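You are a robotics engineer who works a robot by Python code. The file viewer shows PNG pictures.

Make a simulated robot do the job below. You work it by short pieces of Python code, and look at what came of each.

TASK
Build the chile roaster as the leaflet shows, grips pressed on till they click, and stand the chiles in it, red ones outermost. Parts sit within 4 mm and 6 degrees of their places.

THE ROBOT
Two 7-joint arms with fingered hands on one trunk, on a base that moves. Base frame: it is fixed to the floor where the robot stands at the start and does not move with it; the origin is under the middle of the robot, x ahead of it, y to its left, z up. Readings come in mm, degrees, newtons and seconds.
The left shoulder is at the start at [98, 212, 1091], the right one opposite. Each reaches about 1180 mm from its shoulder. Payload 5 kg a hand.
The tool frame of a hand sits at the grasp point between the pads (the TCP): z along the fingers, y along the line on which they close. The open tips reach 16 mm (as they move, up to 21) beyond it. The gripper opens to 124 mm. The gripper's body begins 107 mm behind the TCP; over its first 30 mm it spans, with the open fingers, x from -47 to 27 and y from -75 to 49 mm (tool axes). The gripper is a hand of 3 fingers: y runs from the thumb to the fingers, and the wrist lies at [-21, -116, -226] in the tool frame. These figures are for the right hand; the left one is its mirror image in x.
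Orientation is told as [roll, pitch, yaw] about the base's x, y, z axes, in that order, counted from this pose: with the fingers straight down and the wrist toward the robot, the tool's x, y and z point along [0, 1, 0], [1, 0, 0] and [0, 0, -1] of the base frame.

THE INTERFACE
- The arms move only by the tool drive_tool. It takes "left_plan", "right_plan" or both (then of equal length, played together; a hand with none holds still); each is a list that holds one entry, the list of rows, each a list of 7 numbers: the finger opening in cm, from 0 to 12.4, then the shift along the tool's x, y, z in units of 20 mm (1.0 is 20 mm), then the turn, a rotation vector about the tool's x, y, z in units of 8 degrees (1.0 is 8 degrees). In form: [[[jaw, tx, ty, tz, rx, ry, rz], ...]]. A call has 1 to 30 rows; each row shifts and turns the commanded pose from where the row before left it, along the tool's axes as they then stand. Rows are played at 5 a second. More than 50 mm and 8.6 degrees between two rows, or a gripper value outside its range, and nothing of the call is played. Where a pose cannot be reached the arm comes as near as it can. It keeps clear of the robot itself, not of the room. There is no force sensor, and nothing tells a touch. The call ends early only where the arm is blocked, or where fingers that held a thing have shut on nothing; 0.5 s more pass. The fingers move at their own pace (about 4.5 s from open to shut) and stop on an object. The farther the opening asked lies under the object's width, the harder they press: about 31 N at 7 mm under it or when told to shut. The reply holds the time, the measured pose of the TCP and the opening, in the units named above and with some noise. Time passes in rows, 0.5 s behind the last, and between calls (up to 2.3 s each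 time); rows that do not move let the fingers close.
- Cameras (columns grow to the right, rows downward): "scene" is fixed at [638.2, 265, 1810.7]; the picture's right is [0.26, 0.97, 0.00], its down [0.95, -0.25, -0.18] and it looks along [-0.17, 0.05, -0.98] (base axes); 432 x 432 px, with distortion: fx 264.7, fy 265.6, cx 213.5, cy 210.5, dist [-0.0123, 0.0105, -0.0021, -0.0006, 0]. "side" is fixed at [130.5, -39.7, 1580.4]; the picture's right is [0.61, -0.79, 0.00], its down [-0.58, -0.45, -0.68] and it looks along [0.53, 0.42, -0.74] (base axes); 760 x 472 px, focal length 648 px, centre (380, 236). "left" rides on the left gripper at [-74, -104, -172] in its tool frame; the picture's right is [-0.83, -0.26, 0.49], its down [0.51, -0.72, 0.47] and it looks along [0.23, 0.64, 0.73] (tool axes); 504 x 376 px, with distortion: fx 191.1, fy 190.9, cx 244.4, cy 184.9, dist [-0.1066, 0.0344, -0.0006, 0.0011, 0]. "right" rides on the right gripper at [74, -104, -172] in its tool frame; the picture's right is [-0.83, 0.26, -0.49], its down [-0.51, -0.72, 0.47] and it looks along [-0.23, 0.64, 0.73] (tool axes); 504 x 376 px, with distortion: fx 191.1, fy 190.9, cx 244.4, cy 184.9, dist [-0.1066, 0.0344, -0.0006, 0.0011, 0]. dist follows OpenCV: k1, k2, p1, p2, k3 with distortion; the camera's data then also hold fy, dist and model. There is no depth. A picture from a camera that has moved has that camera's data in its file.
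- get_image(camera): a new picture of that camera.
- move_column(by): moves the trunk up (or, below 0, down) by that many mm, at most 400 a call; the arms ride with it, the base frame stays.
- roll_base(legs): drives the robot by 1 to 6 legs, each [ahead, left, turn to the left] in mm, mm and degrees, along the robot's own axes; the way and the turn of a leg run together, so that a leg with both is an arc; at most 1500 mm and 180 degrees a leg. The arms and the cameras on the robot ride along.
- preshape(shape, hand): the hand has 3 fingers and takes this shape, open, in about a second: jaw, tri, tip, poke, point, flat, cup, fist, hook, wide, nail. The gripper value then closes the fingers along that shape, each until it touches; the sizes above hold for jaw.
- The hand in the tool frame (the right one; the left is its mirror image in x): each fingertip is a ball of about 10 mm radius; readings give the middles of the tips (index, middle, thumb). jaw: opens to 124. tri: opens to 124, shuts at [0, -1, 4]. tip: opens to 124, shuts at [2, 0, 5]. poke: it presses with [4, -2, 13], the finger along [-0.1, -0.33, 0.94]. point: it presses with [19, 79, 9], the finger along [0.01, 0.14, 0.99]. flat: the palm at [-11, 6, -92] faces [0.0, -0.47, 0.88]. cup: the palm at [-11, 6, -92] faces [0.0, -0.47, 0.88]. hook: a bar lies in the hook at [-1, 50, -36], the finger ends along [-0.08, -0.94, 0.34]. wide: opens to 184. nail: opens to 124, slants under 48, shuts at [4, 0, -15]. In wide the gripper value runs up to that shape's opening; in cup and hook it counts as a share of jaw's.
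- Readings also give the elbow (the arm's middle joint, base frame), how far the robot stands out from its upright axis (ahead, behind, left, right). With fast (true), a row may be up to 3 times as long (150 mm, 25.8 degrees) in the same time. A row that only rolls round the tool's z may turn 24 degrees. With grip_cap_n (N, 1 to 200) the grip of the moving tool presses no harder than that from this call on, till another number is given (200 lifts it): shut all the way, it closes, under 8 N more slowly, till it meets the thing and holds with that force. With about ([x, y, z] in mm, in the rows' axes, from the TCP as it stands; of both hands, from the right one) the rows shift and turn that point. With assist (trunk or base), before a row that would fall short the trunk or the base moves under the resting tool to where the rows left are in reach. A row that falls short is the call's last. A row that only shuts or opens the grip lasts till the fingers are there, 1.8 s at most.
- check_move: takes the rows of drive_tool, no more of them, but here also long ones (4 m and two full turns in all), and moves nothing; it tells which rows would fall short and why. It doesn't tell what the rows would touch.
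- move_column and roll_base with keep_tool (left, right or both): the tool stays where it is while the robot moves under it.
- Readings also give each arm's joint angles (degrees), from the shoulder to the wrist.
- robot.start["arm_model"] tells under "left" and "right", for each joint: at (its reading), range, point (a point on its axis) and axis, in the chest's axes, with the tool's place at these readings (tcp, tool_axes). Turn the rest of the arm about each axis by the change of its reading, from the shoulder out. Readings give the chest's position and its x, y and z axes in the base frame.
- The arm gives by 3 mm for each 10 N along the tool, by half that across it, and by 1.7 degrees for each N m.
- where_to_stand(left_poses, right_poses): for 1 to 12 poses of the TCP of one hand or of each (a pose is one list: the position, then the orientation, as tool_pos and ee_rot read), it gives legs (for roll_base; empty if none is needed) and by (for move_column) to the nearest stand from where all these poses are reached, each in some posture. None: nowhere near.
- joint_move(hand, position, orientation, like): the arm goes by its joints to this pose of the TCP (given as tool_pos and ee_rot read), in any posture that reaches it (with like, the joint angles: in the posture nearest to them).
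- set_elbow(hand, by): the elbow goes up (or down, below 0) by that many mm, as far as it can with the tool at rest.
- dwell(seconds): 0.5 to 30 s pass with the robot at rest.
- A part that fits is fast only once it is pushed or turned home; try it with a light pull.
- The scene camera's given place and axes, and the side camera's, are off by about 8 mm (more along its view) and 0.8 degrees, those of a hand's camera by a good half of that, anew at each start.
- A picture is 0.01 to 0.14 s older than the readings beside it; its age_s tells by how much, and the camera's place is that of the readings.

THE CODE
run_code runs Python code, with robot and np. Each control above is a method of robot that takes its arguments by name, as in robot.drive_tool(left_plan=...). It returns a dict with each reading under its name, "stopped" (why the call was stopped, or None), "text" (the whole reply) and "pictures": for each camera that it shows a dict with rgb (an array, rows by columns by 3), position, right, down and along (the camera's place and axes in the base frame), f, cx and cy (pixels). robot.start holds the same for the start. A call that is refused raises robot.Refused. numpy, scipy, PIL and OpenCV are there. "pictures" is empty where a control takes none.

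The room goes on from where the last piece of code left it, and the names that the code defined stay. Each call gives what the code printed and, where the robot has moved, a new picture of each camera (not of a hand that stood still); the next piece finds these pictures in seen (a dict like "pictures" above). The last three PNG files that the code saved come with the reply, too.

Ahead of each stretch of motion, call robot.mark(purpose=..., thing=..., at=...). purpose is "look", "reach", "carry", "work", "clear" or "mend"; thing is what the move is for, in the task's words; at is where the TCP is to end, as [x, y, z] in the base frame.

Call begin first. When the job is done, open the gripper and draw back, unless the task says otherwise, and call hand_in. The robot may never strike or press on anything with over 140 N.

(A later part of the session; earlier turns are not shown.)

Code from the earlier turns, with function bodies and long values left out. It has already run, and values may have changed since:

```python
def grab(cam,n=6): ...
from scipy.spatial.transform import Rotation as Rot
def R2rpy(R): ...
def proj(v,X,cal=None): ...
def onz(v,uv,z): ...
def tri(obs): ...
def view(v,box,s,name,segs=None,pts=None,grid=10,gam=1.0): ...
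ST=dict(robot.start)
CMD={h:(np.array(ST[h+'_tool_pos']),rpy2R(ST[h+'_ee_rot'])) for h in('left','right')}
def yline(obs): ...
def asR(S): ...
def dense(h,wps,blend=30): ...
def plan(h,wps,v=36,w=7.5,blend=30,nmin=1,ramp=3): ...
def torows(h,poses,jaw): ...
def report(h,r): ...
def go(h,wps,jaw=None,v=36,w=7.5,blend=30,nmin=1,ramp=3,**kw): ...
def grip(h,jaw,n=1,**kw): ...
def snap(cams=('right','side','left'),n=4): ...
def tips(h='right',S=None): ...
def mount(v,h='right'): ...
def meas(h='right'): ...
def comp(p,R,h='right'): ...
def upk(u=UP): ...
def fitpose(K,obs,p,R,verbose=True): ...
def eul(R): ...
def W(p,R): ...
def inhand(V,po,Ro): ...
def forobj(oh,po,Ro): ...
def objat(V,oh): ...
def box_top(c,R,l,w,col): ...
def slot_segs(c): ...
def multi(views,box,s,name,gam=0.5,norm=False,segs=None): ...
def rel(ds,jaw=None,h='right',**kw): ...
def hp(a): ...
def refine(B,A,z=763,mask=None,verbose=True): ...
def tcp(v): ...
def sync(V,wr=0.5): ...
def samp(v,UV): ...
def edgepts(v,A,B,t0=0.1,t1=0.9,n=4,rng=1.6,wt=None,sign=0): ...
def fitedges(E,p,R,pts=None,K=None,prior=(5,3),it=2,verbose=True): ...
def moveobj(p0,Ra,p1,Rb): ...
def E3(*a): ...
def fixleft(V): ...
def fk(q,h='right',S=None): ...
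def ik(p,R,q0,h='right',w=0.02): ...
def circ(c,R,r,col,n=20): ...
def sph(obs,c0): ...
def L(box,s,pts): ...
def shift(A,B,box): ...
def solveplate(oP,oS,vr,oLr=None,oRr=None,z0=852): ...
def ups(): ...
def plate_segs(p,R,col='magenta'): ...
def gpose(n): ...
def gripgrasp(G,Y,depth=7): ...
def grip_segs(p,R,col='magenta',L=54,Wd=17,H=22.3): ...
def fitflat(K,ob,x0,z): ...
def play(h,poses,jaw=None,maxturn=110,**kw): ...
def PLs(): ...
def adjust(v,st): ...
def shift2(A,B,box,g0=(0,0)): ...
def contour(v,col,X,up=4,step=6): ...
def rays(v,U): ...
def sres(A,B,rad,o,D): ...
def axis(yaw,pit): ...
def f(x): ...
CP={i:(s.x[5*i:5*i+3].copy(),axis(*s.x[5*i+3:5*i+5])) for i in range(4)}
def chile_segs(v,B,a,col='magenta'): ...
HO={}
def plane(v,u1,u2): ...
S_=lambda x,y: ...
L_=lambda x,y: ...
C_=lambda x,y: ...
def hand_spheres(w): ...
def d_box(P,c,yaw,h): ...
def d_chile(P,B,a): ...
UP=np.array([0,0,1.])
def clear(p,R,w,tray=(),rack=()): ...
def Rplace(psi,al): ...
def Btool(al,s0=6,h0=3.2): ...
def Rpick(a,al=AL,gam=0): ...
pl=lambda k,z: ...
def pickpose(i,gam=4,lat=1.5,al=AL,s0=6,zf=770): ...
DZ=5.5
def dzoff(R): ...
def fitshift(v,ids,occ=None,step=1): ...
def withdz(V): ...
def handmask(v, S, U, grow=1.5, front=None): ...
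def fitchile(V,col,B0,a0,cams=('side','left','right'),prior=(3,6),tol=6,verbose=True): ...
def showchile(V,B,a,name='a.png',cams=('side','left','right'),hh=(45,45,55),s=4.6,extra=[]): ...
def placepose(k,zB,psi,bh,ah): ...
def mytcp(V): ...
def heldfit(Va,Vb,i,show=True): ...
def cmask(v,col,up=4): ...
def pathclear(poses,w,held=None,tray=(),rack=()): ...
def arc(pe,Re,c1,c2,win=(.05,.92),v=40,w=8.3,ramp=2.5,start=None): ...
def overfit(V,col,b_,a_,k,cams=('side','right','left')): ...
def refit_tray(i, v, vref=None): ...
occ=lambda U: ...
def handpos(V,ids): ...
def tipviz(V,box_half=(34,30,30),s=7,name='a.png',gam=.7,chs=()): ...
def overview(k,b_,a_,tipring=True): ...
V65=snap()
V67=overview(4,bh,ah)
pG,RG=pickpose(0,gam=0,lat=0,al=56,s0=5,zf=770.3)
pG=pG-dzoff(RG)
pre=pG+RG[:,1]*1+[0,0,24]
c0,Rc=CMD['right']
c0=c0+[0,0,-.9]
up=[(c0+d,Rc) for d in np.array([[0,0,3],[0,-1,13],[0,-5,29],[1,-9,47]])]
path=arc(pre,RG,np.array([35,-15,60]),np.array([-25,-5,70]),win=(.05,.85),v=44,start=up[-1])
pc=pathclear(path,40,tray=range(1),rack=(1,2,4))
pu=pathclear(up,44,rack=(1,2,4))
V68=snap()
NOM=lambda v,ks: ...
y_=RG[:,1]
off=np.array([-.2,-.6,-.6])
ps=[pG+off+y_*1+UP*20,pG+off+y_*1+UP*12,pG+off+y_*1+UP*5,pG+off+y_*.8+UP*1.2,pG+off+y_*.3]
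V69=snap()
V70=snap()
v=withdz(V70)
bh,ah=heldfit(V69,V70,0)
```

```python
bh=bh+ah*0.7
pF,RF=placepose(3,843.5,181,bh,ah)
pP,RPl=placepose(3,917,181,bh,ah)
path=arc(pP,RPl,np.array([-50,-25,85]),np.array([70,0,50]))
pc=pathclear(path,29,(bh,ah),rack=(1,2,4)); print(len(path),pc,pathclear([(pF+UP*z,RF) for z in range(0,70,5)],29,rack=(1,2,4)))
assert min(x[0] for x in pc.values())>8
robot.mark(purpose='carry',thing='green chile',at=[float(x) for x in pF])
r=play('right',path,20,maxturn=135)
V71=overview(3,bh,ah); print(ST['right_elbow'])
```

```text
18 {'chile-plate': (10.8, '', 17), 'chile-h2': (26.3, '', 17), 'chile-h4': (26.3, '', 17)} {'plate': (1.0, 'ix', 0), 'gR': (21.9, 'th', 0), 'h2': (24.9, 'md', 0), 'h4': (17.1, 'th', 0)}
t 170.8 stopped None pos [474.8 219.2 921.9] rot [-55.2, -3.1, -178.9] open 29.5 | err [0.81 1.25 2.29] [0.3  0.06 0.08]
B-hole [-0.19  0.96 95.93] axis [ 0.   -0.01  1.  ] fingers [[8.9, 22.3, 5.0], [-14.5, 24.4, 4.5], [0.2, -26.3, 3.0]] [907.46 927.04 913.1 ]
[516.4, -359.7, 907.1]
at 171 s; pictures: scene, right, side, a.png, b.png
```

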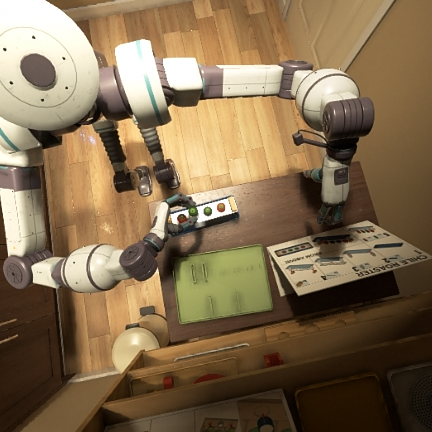

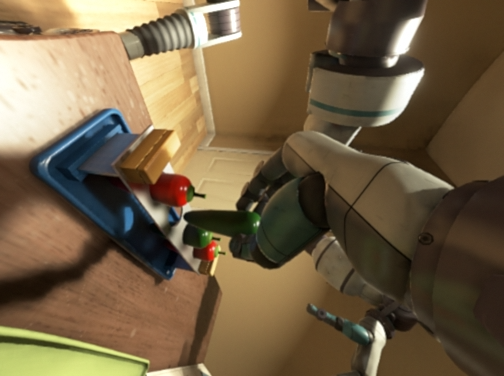

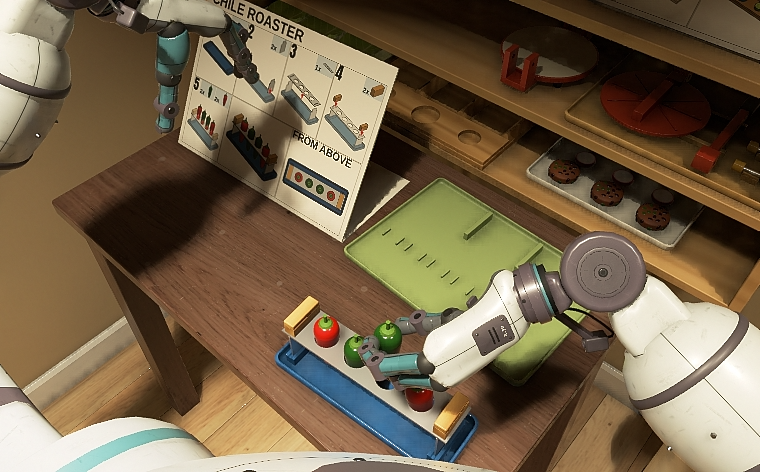

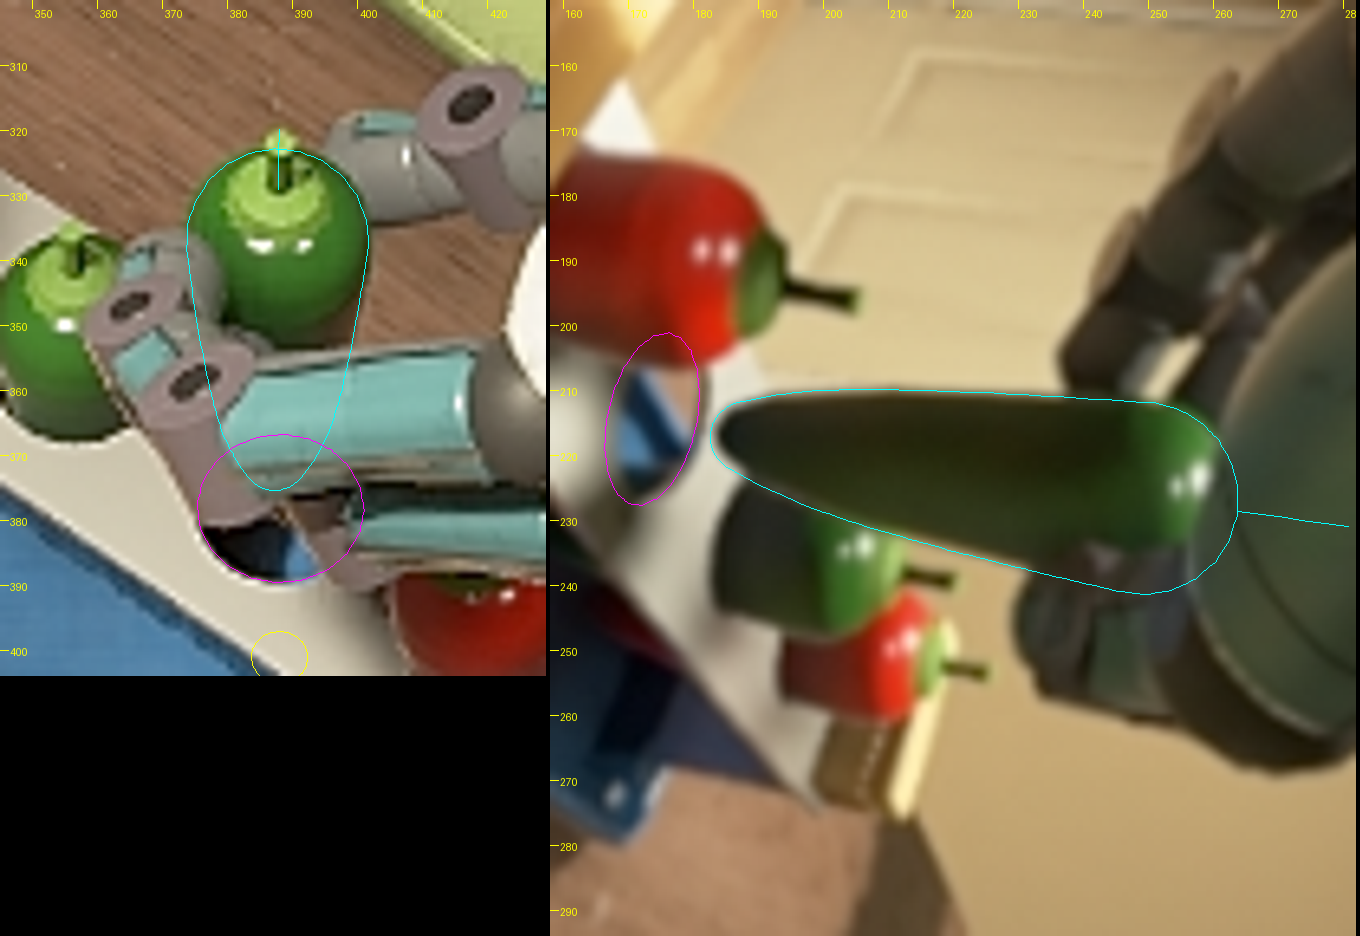

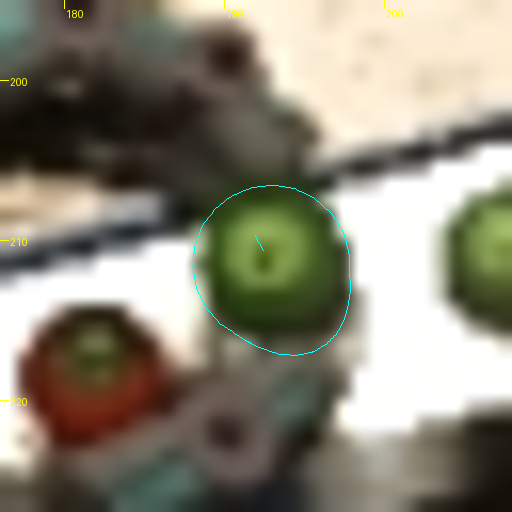

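```python
r=rel([[0,-.2,-8],[0,-.5,-24],[0,-.6,-43],[0,-.6,-58],[0,-.6,-67],[0,-.6,-72.5],[0,-.6,-75.5]])
V72=overview(3,bh,ah)
print('frame',shift(V70['side'],V72['side'],(282,295,315,335)))
view(V72['right'],(150,130,290,290),7,'c.png',gam=.5,segs=NOM(V72['right'],(4,)))
```

```text
t 172.7 stopped None pos [473.3 219.2 846.7] rot [-55.2, -3.2, -178.9] open 28.8 | err [-0.69  1.85  2.59] [0.3  0.16 0.08]
B-hole [-1.22  0.57 21.25] axis [ 0.   -0.01  1.  ] fingers [[7.9, 21.8, 5.7], [-14.7, 23.5, 5.5], [0.8, -25.9, 3.8]] [832.69 851.43 836.93]
frame [0.01 0.02]
at 173 s; pictures: scene, right, side, a.png, b.png, c.png
```

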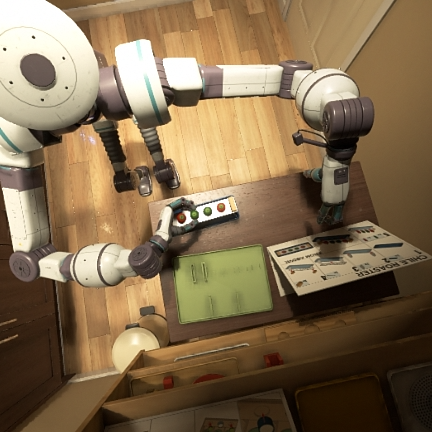

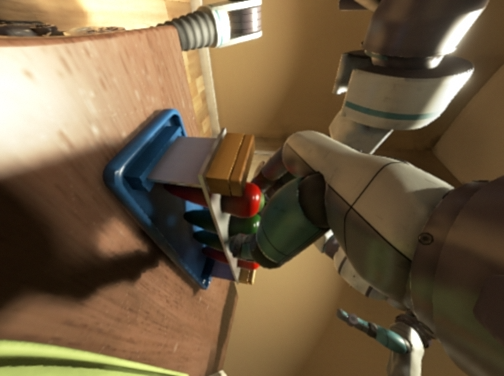

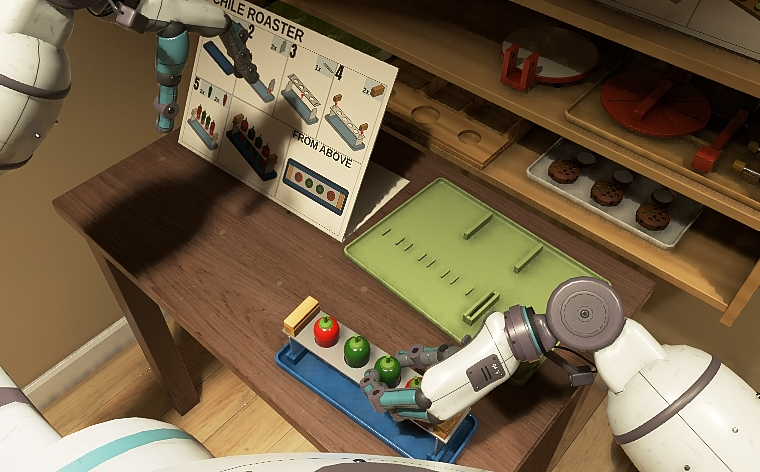

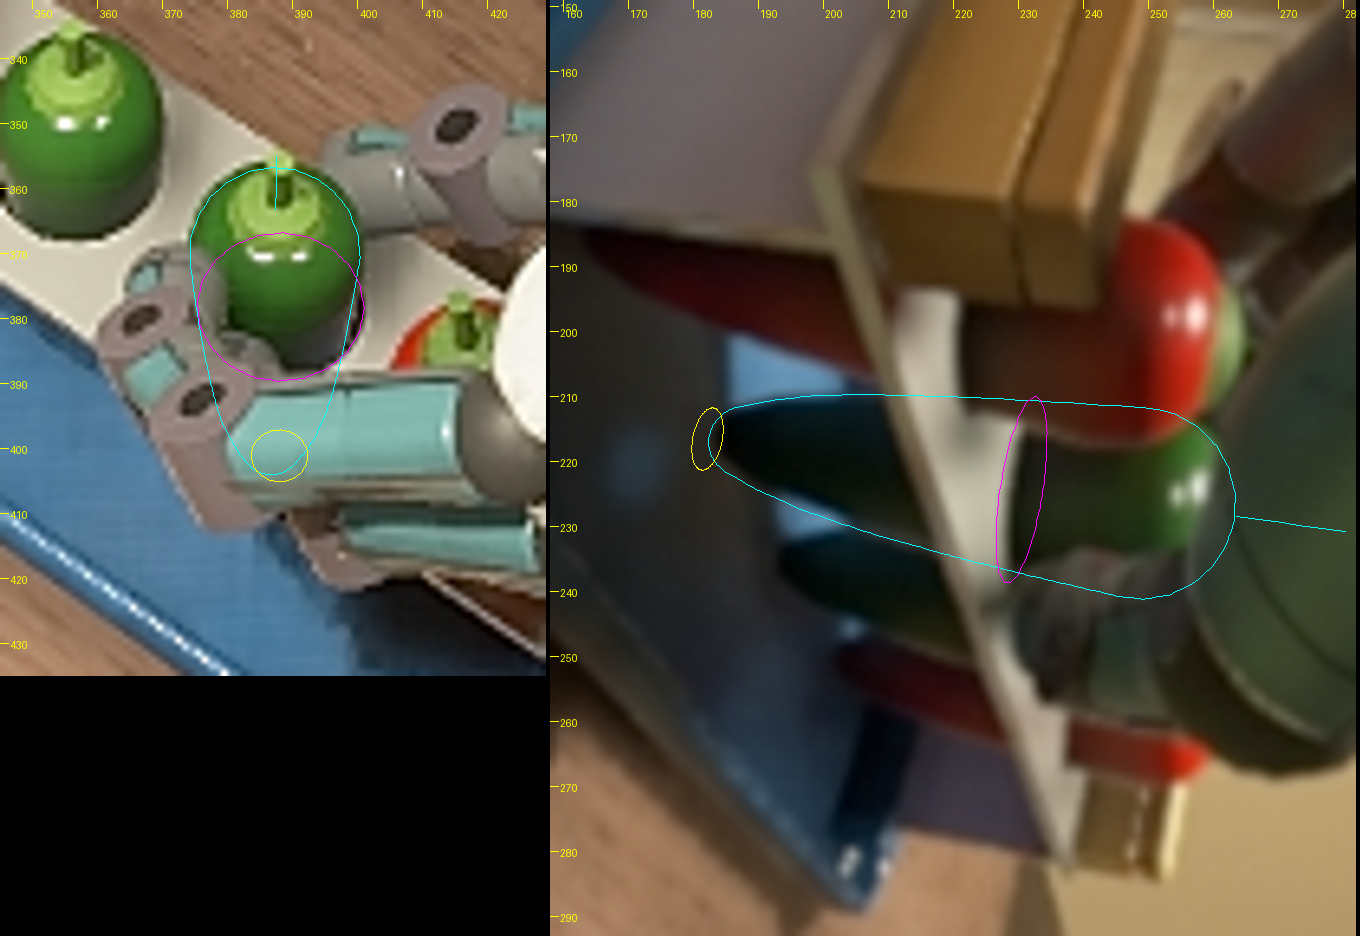

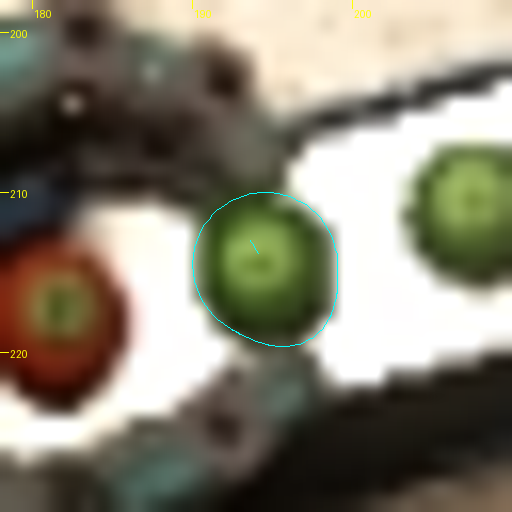

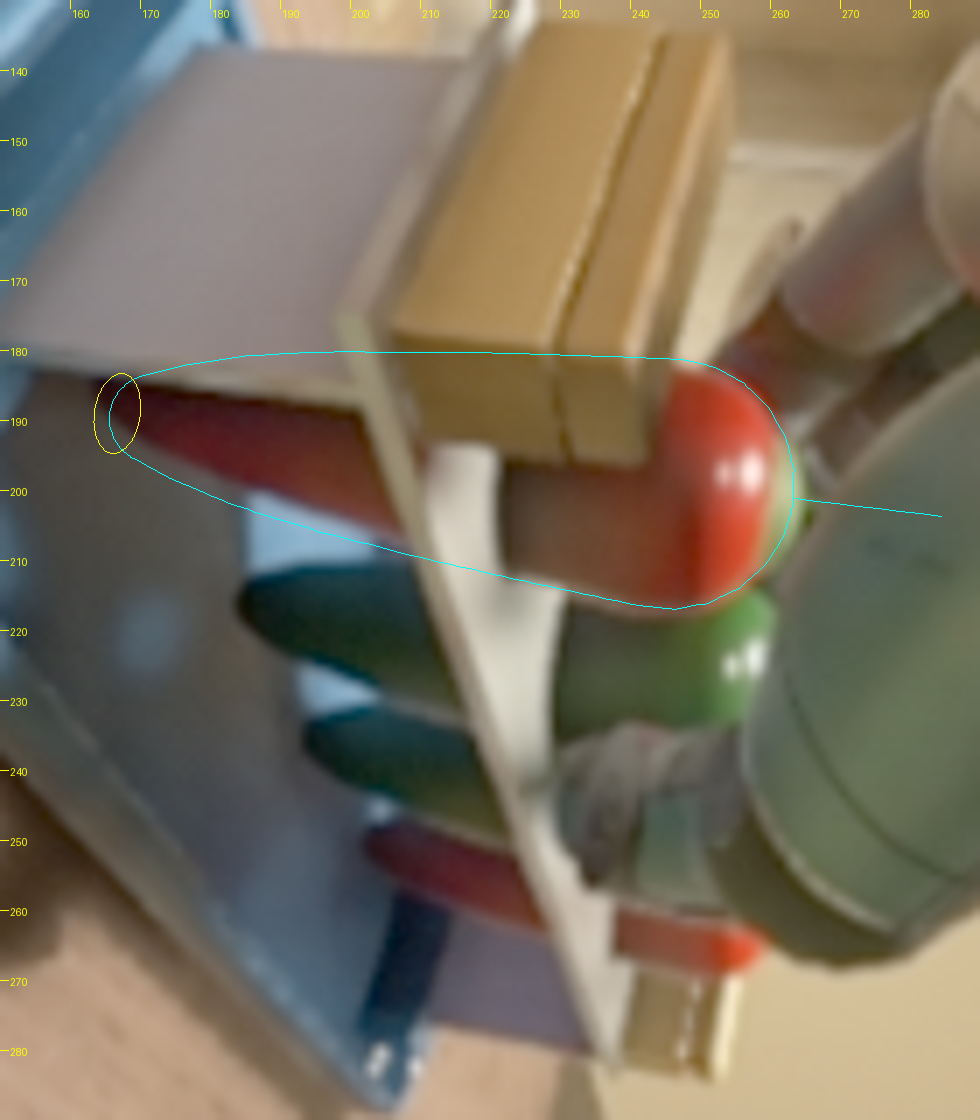

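```python
r=rel([[.4,-.4,-1.2],[.4,-.4,-1.4]],jaw=20,grip_cap_n=4)
robot.mark(purpose='clear',thing='green chile',at=[474,200,852])
r=play('right',[(CMD['right'][0]+[0,0,d],CMD['right'][1]) for d in(0,.3,.8,1.2)],46,grip_cap_n=10)
V73=snap(); fixleft(V73); withdz(V73); V73['scene']=grab('scene',3)
multi([V73['side'],V73['right']],[(340,325,440,425),(155,165,280,275)],6,'a.png',gam=.6,segs=[NOM(V73[c],(3,)) for c in('side','right')])
view(V73['scene'],(165,190,240,240),16,'b.png',gam=1.1,segs=NOM(V73['scene'],(1,2,3,4)))
multi([V70['right'],V71['right']],[(0,225,75,305),(140,160,220,220)],9,'c.png',gam=.55,segs=[NOM(V70['right'],(4,)),NOM(V71['right'],(4,))])
```

```text
t 173.5 stopped None pos [473.8 218.4 847.3] rot [-55.4, -3.2, -178.9] open 29.0 | err [-0.59  1.45  4.59] [0.5  0.16 0.07]
t 175.4 stopped None pos [474.5 219.3 844.3] rot [-55.1, -2.9, -178.8] open 45.6 | err [0.11 2.35 0.39] [ 0.2  -0.15  0.19]
at 175 s; pictures: scene, right, side, a.png, b.png, c.png
```

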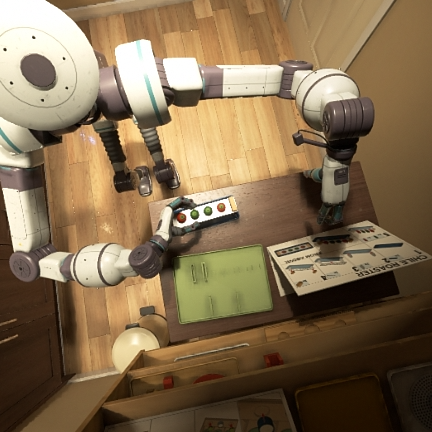

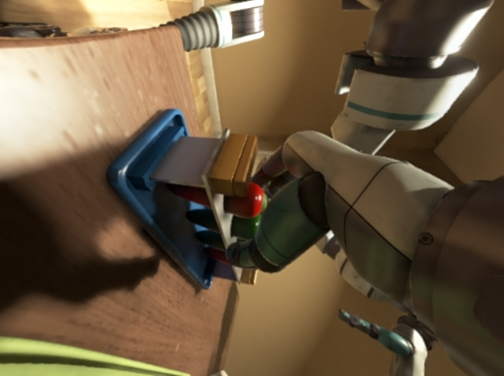

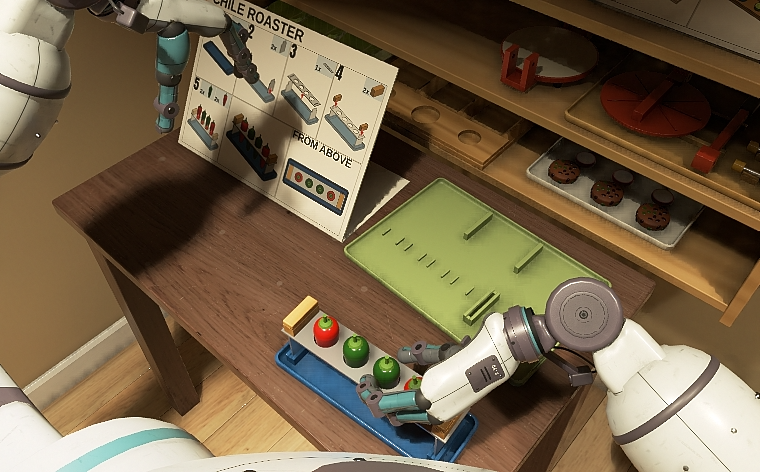

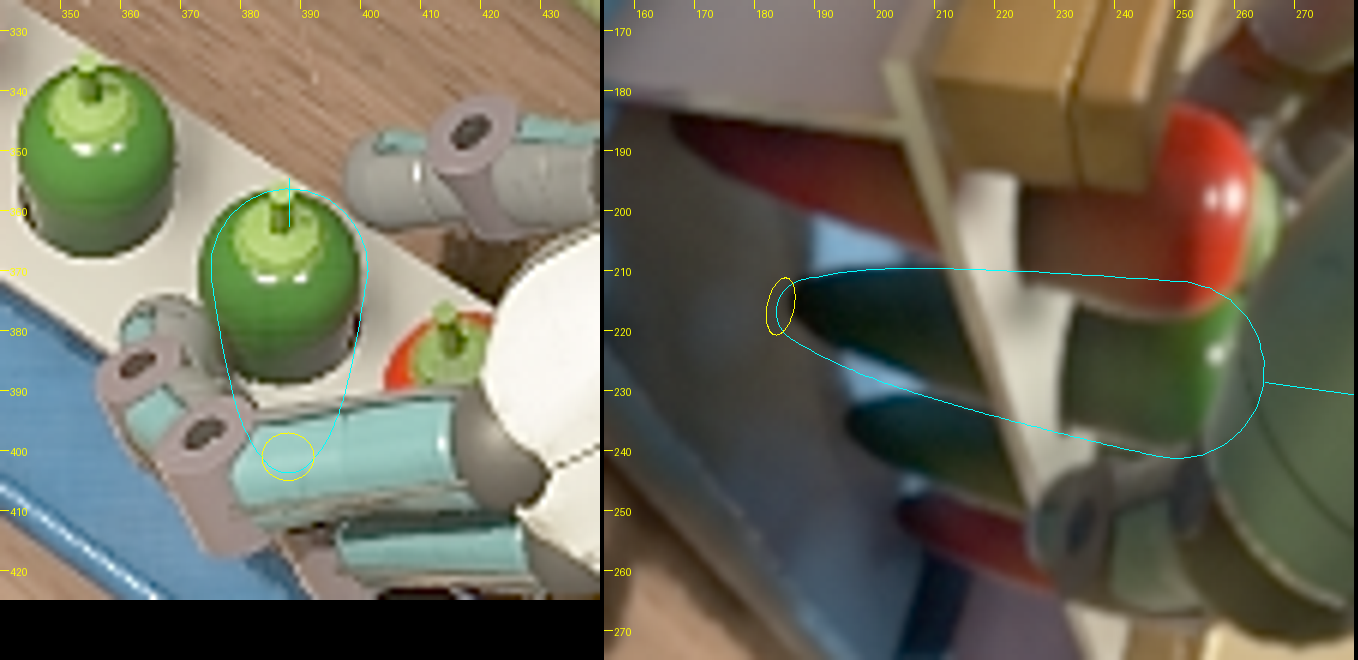

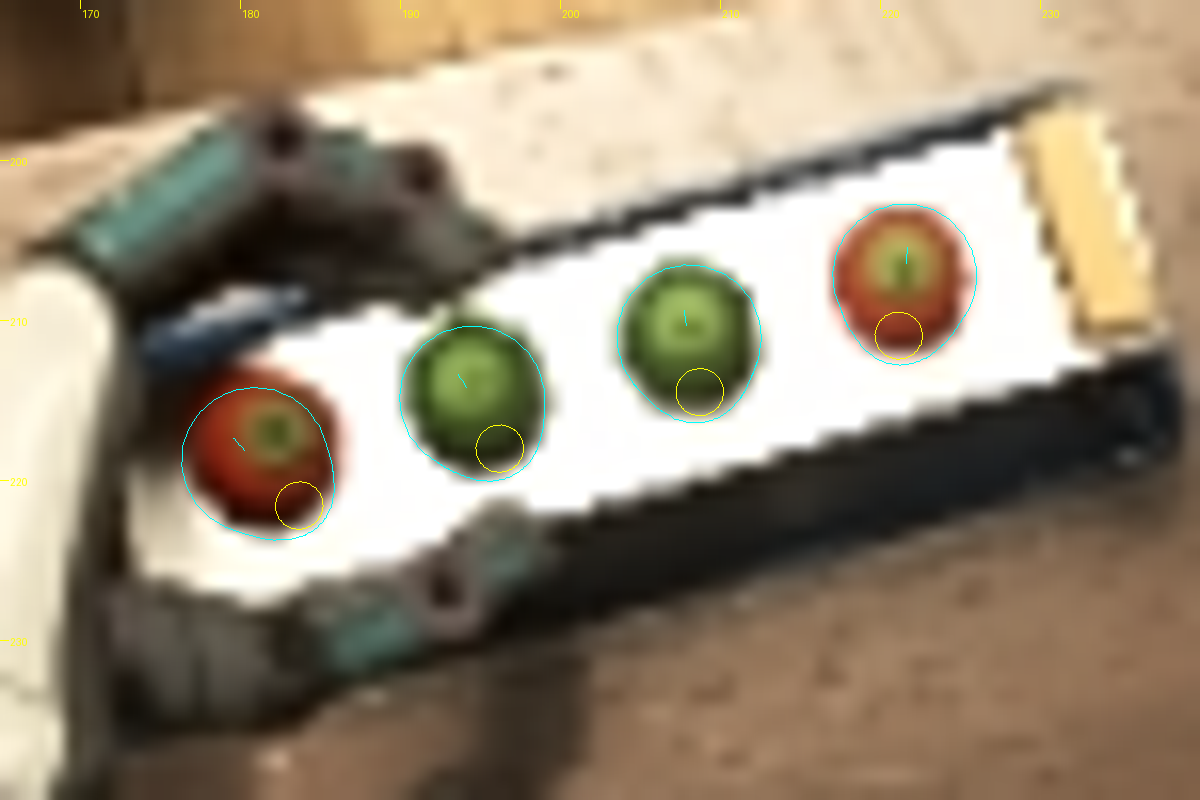

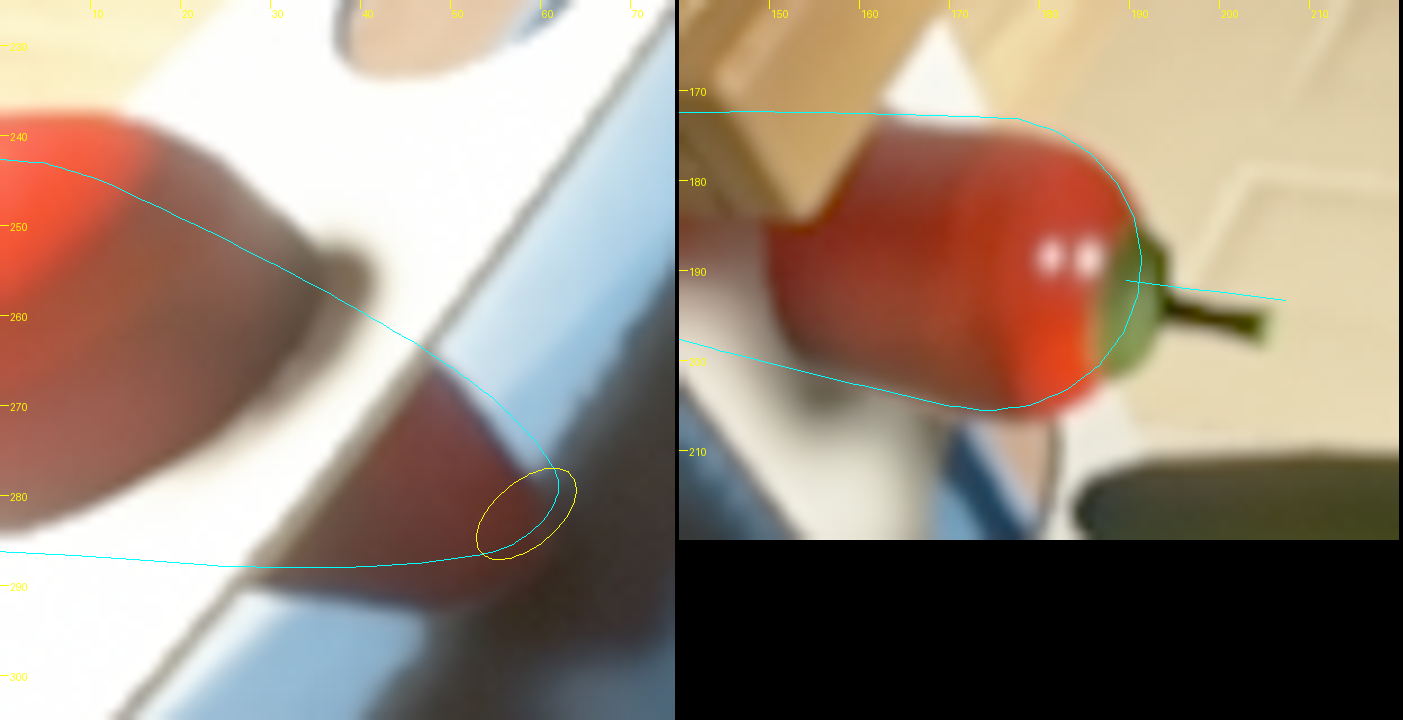

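```python
def mm(v,X,d):
    Jm=np.array([(proj(v,X+e)[0]-proj(v,X)[0]) for e in np.eye(3)[:2]]).T; return np.linalg.solve(Jm,d)
def framecheck(A,Bv):
    for nm,box,X in [('left grip',(282,295,315,335),[472,371,840]),('pan left corner',(272,345,300,375),[432,390,765]),('pan right corner',(440,445,472,458),[440,105,765]),('pan right far',(462,415,482,440),[500,105,765]),('near rim',(340,408,380,436),[430,250,765]),('H1 top',(316,316,336,334),[472,327,858]),('H2 top',(346,336,366,354),[473,275,858]),('H4 top',(408,376,420,388),[475,171,858]),('right grip',(430,418,450,440),[452,126,840])]:
        d=shift(A,Bv,box); print(nm,d,mm(A,np.array(X,float),d))
framecheck(V72['side'],V73['side'])
multi([V72['side'],V73['side']],(270,285,490,470),3.2,'a.png',gam=.8)
st=tri([(V68['side'],np.array([416.0,376.7])),(V71['right'],np.array([204.6,196.2]))]); print('H4 stem tip',st,st[0]-HO[4])
st=tri([(V68['side'],np.array([417.5,384.3])),(V71['right'],np.array([191.5,194.0]))]); print('H4 calyx',st,st[0]-HO[4])
tp=tri([(V70['right'],np.array([58.5,287.])),(V72['right'],np.array([163,186.5]))]); print('H4 tip',tp,tp[0]-HO[4])
print(tips()-DZ*UP)
```

```text
left grip [-0.79 -0.38] [-0.2   1.29]
pan left corner [-0.01  0.  ] [-0.01  0.01]
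pan right corner [-0.02 -0.02] [0.01 0.03]
pan right far [-0.01 -0.03] [0.03 0.04]
near rim [-0.    0.01] [-0.01 -0.  ]
H1 top [-0.28 -0.11] [-0.1   0.41]
H2 top [-1.21 -0.18] [-0.75  1.42]
H4 top [-1.29 -0.11] [-0.86  1.34]
right grip [-0.34  0.47] [-0.75 -0.02]
H4 stem tip (array([473.21, 179.52, 873.85]), array([0.06, 0.32, 0.11, 0.26])) [-2.3   8.5  51.35]
H4 calyx (array([473.55, 177.14, 859.58]), array([-0.12, -0.53, -0.18, -0.43])) [-1.97  6.13 37.08]
H4 tip (array([477.01, 166.13, 757.81]), array([-0.42, -0.28, -0.38,  0.22])) [  1.49  -4.89 -64.69]
[[440.98 218.79 831.33]
 [441.69 231.54 850.59]
 [508.24 223.78 834.45]]
at 175 s; pictures: a.png
```

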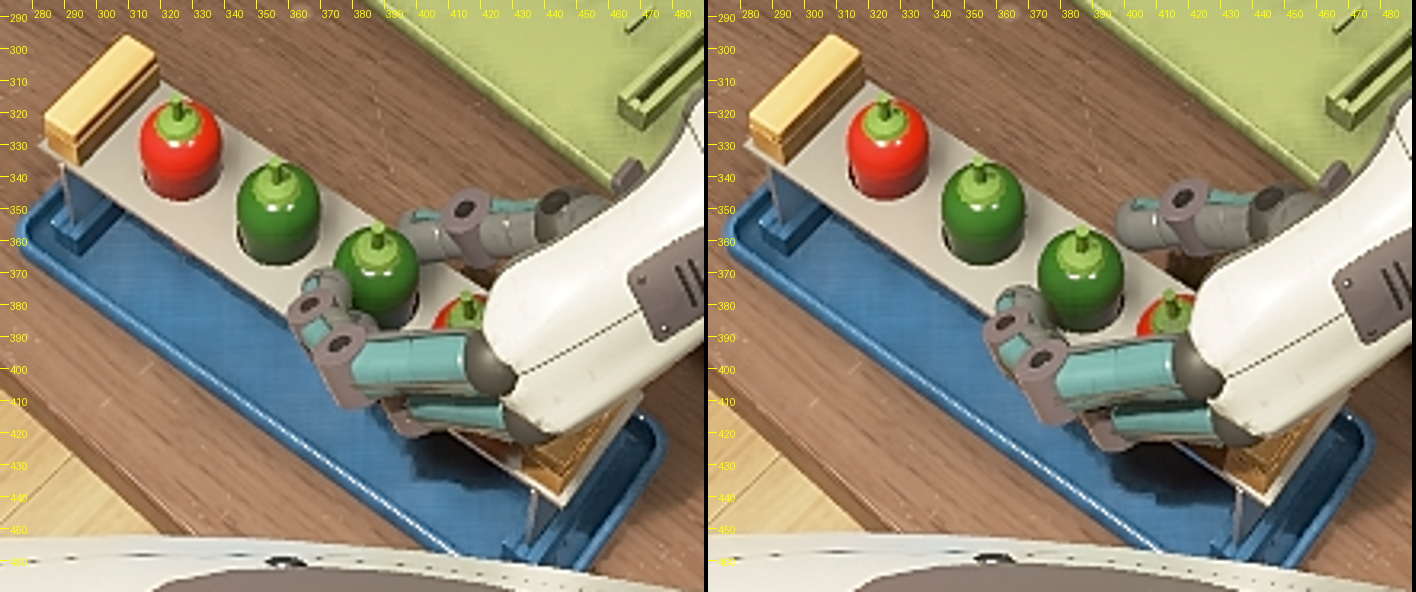

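```python
B4=np.array([473.4,176.5,843.2]); a4=np.array([-0.042,0.122,0.992]); a4/=np.linalg.norm(a4)
bm=np.array([-4.2,-0.3,3.4]); am=-np.array([np.sin(np.radians(54)),-0.035,np.cos(np.radians(54))]); am/=np.linalg.norm(am)
HO0=dict(HO); HO[4]=np.array([474.7,171.9,822.5])
pF,RF=placepose(4,843.3,180,bm,am)
Q=Rot.from_rotvec(np.cross(UP,a4)).as_matrix(); RM=Q@RF; pM=B4-RM@bm+DZ*UP
print(pM,R2rpy(RM),pF,R2rpy(RF))
print(pathclear([(pF,RF)],29,rack=(3,)),pathclear([(pM,RM)],29,rack=(3,)))
bias=np.array([-.2,.3,1.0])
path=arc(pM-bias,RM,np.array([0,-8,9]),np.array([0,12,5]),win=(.1,.9),v=16,w=3,ramp=2)
pc=pathclear([(a_+bias,b_) for a_,b_ in path],46,rack=(2,3,4)); print(len(path),pc)
print(np.array([np.r_[a_,R2rpy(b_)] for a_,b_ in path]).round(1))
```

```text
[473.1  171.15 847.94] [-47.01   0.41 179.9 ] [474.35 166.68 847.41] [-54.  -2. 180.]
{'plate': (1.8, 'ix', 0), 'gR': (4.8, 'th', 0), 'h3': (24.0, 'md', 0)} {'plate': (1.6, 'ix', 0), 'gR': (10.4, 'ix', 0), 'h3': (19.7, 'md', 0)}
6 {'plate': (2.8, 'ix', 5), 'gR': (14.7, 'th', 5), 'h3': (7.4, 'th', 0), 'h4': (5.7, 'th', 5)}
[[ 474.4  214.   846.3  -54.8   -3.  -179. ]
 [ 474.2  206.5  849.3  -53.1   -2.3 -179.3]
 [ 473.8  195.2  850.7  -50.9   -1.3 -179.6]
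 [ 473.5  183.3  850.   -48.7   -0.4 -179.9]
 [ 473.3  174.5  848.2  -47.1    0.4  179.9]
 [ 473.3  170.8  846.9  -47.     0.4  179.9]]
at 175 s; pictures: none, as the robot has not moved
```

```python
pM=pM+[0,0,.8]; bm=RM.T@(B4-pM+DZ*UP)
path=arc(pM-bias,RM,np.array([0,-3,12]),np.array([0,12,5]),win=(.1,.9),v=14,w=3,ramp=2.5)
robot.mark(purpose='mend',thing='red chile',at=[float(x) for x in pM])
r=play('right',path,46)
r=grip('right',20,3,grip_cap_n=8)
V74=overview(4,bm,am)
framecheck(V73['side'],V74['side'])
```

```text
t 177.0 stopped None pos [476.  171.9 849.2] rot [-47.4, 0.5, 179.8] open 45.9 | err [2.7  1.05 1.46] [ 0.39 -0.09 -0.1 ]
t 178.6 stopped None pos [474.2 170.9 848.9] rot [-47.5, 0.3, 179.9] open 31.2 | err [0.9  0.05 1.16] [0.49 0.11 0.  ]
B-hole [-0.92  4.66 20.92] axis [-0.04  0.11  0.99] fingers [[8.0, 26.8, 4.7], [-15.9, 24.8, 4.0], [-0.4, -24.0, 3.6]] [834.19 852.29 841.39]
left grip [0.74 0.39] [ 0.15 -1.25]
pan left corner [ 0.01 -0.01] [ 0.02 -0.01]
pan right corner [ 0.37 -0.12] [ 0.42 -0.29]
pan right far [-1.25 -5.58] [5.52 5.51]
near rim [ 0.01 -0.01] [0.02 0.  ]
H1 top [0.27 0.11] [ 0.09 -0.4 ]
H2 top [1.11 0.1 ] [ 0.77 -1.24]
H4 top [0.73 1.74] [-1.39 -2.1 ]
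right grip [ 3.37 -0.34] [ 2.86 -2.95]
at 179 s; pictures: scene, right, side, a.png, b.png
```

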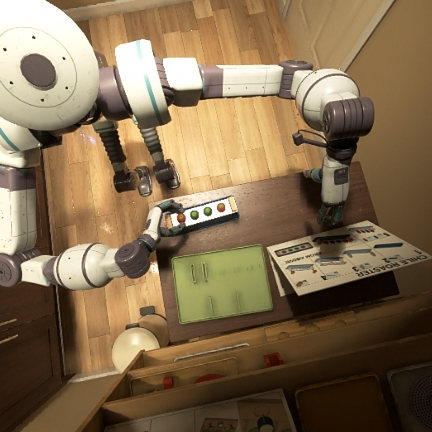

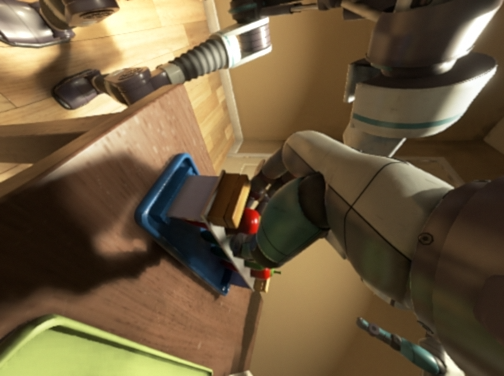

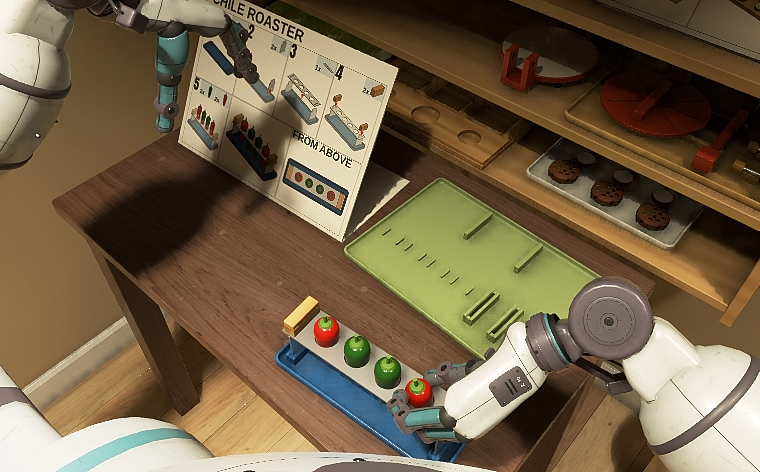

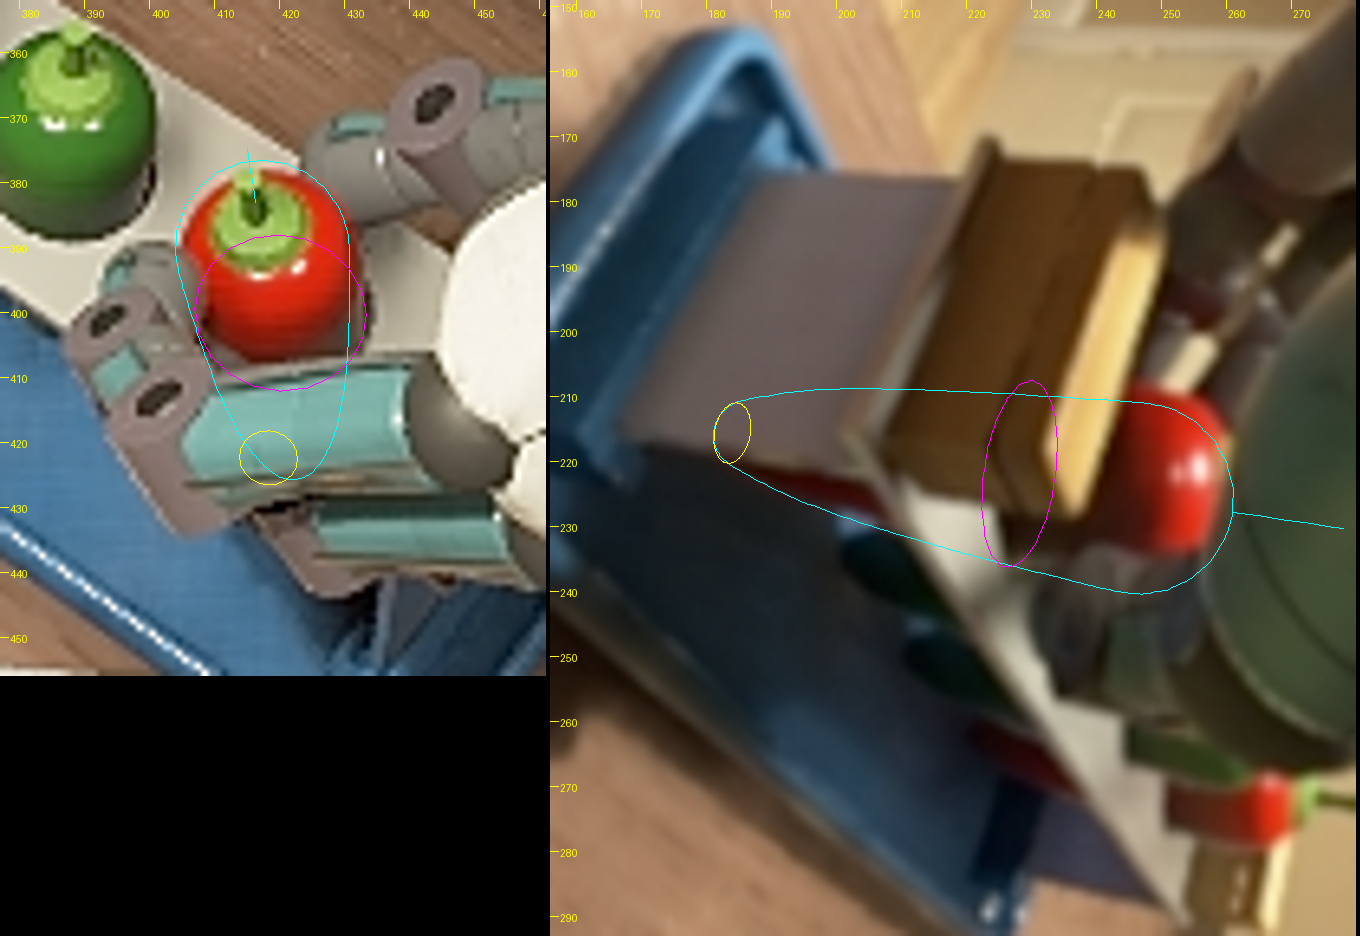

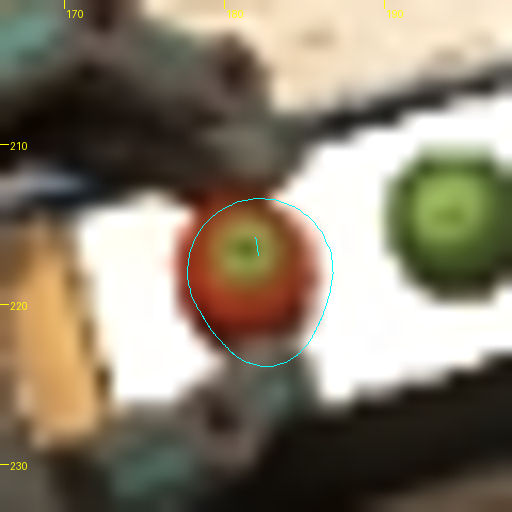

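```python
HO[4]=HO0[4]+[0,.2,0]
s1=onz(V74['side'],(415.0,379.5),873.5); s2=onz(V74['side'],(416.8,386.5),859.4); print(s1-HO[4],s2-HO[4])
a4=s1-(HO[4]+[-1.1,0.1,0]); a4/=np.linalg.norm(a4); B4=s1-30.6*a4; print(a4,B4)
pb,Rb=mytcp(V74); bm,am=Rb.T@(B4-pb),Rb.T@a4; print(bm,am)
c0,Rc=CMD['right']; piv=HO[4]+[-1.1,0.1,0]+DZ*UP+(c0-(pb+DZ*UP)); rv=np.cross(a4,UP); rv*=np.arcsin(np.linalg.norm(rv))/np.linalg.norm(rv)
ps=[]
for t,dz in[(.08,1.5),(.35,2.2),(.7,2.2),(.95,1.8),(1,.8)]:
    Q=Rot.from_rotvec(rv*t).as_matrix(); ps.append((piv+Q@(c0-piv)+[1.1*t,-.1*t,dz],Q@Rc))
pc=pathclear([(a_+(pb+DZ*UP-c0),b_) for a_,b_ in ps],30,rack=(3,)); print(pc,ps[-1][0],R2rpy(ps[-1][1]))
assert min(x[0] for x in pc.values())>1
robot.mark(purpose='mend',thing='red chile',at=[float(x) for x in ps[-1][0]])
r=play('right',ps,20)
V75=overview(4,bm,am)
print('frame',shift(V70['side'],V75['side'],(282,295,315,335)))
```

```text
[-5.67  7.44 51.  ] [-5.35  4.34 36.9 ]
[-0.09  0.14  0.99] [472.55 174.31 843.33]
[-2.04  0.94  2.35] [-0.82  0.08 -0.56]
{'plate': (4.2, 'ix', 0), 'gR': (5.7, 'ix', 4), 'h3': (20.4, 'md', 0)} [476.25 167.78 848.32] [ -55.19   -4.67 -179.79]
t 179.8 stopped None pos [476.7 167.5 849. ] rot [-55.5, -4.4, -179.8] open 30.5 | err [ 0.45 -0.28  0.68] [ 0.31 -0.27 -0.03]
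B-hole [-0.33 -1.02 21.05] axis [-0.01  0.    1.  ] fingers [[7.8, 24.9, 4.8], [-15.9, 24.8, 4.0], [0.9, -25.8, 2.7]] [836.29 856.21 839.26]
frame [ 0.04 -0.01]
at 180 s; pictures: scene, right, side, a.png, b.png
```

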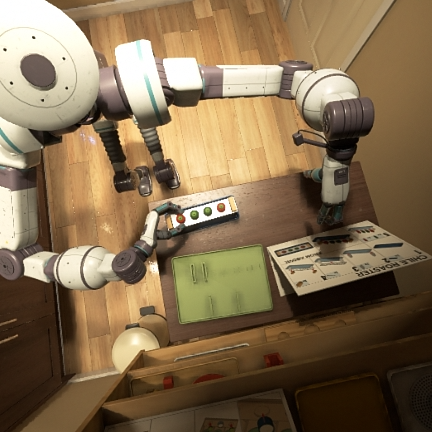

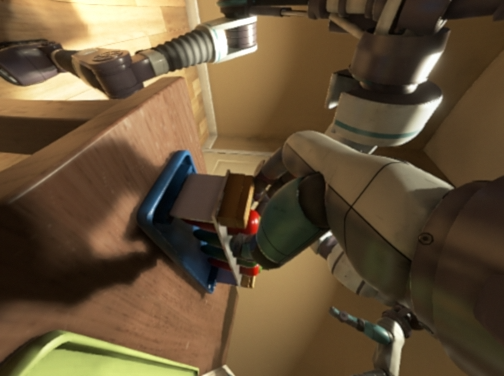

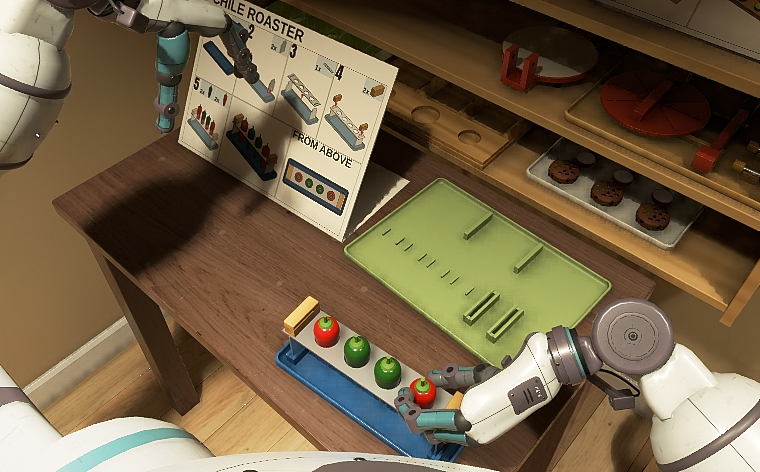

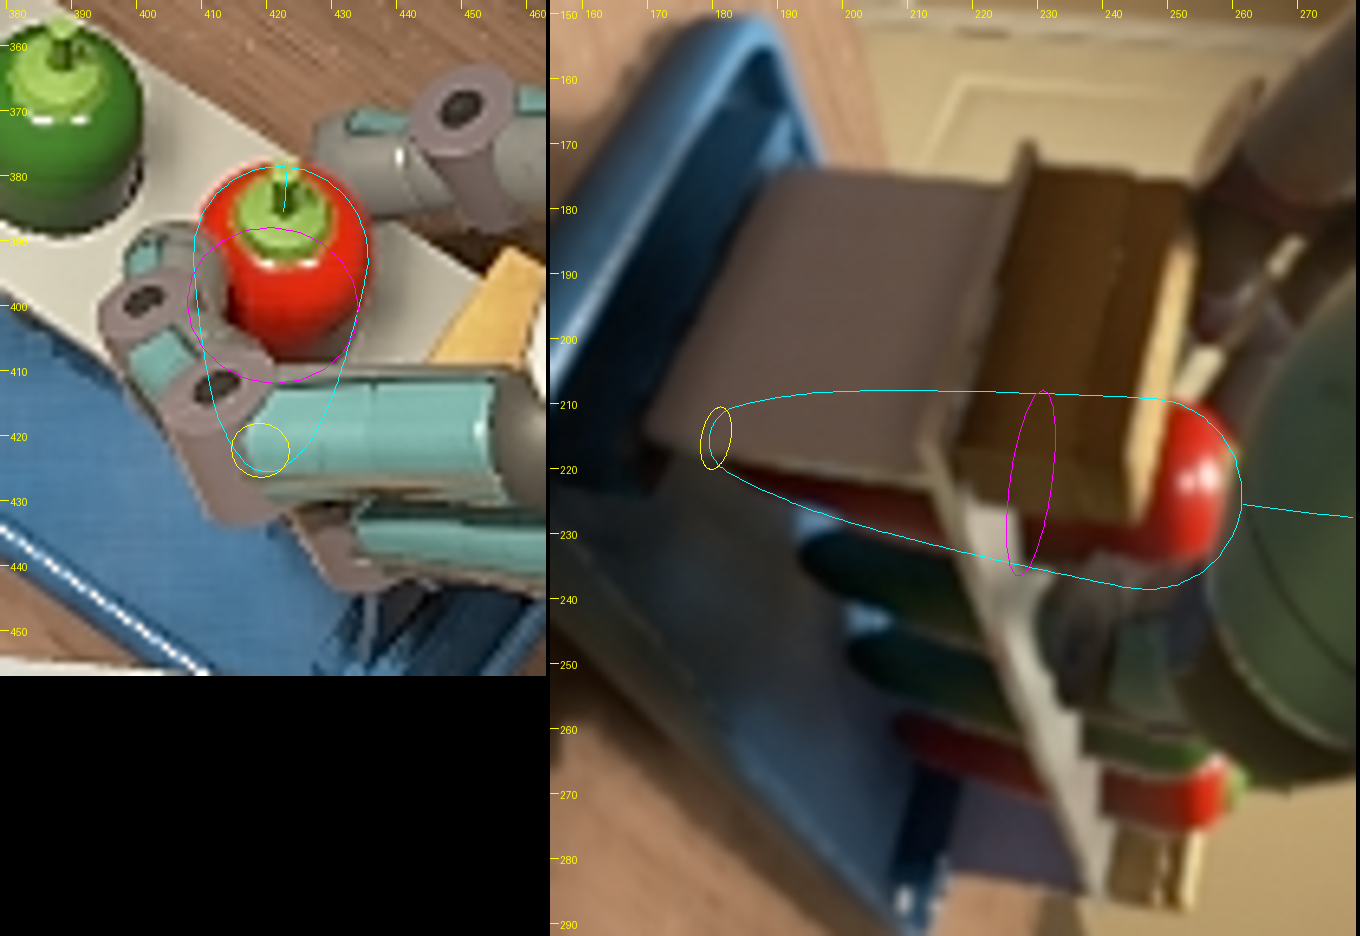

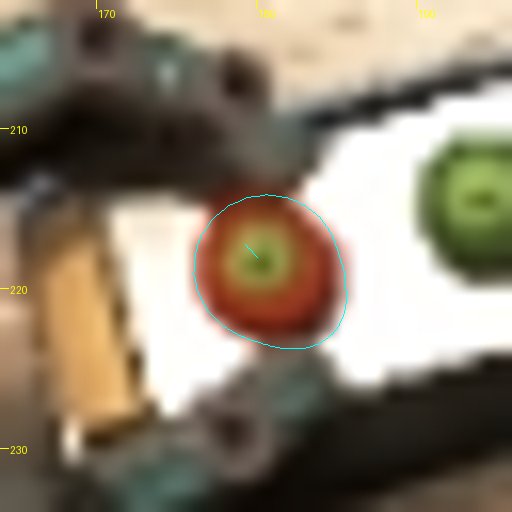

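```python
r=rel([[.2,.4,-1.2],[.2,.4,-1.7]],jaw=20,grip_cap_n=4)
robot.mark(purpose='clear',thing='red chile',at=[476,158,895])
r=play('right',[(CMD['right'][0]+[0,0,d],CMD['right'][1]) for d in(0,.4,1,1.6)],46,grip_cap_n=10)
V76=snap(); fixleft(V76); withdz(V76); V76['scene']=grab('scene',3)
multi([V76['side'],V76['right']],[(360,340,460,440),(165,185,280,285)],6,'a.png',gam=.7,segs=[NOM(V76[c],(3,4)) for c in('side','right')])
view(V76['scene'],(165,190,240,240),16,'b.png',gam=1.1,segs=NOM(V76['scene'],(1,2,3,4)))
```

```text
t 180.4 stopped None pos [476.2 168.1 849.1] rot [-55.5, -4.3, -179.7] open 30.4 | err [-0.25 -0.08  2.48] [ 0.31 -0.37  0.07]
t 182.4 stopped None pos [476.7 168.1 848.4] rot [-55.5, -4.2, -179.7] open 47.4 | err [ 0.25 -0.08  0.18] [ 0.31 -0.47  0.07]
at 182 s; pictures: scene, right, side, a.png, b.png
```

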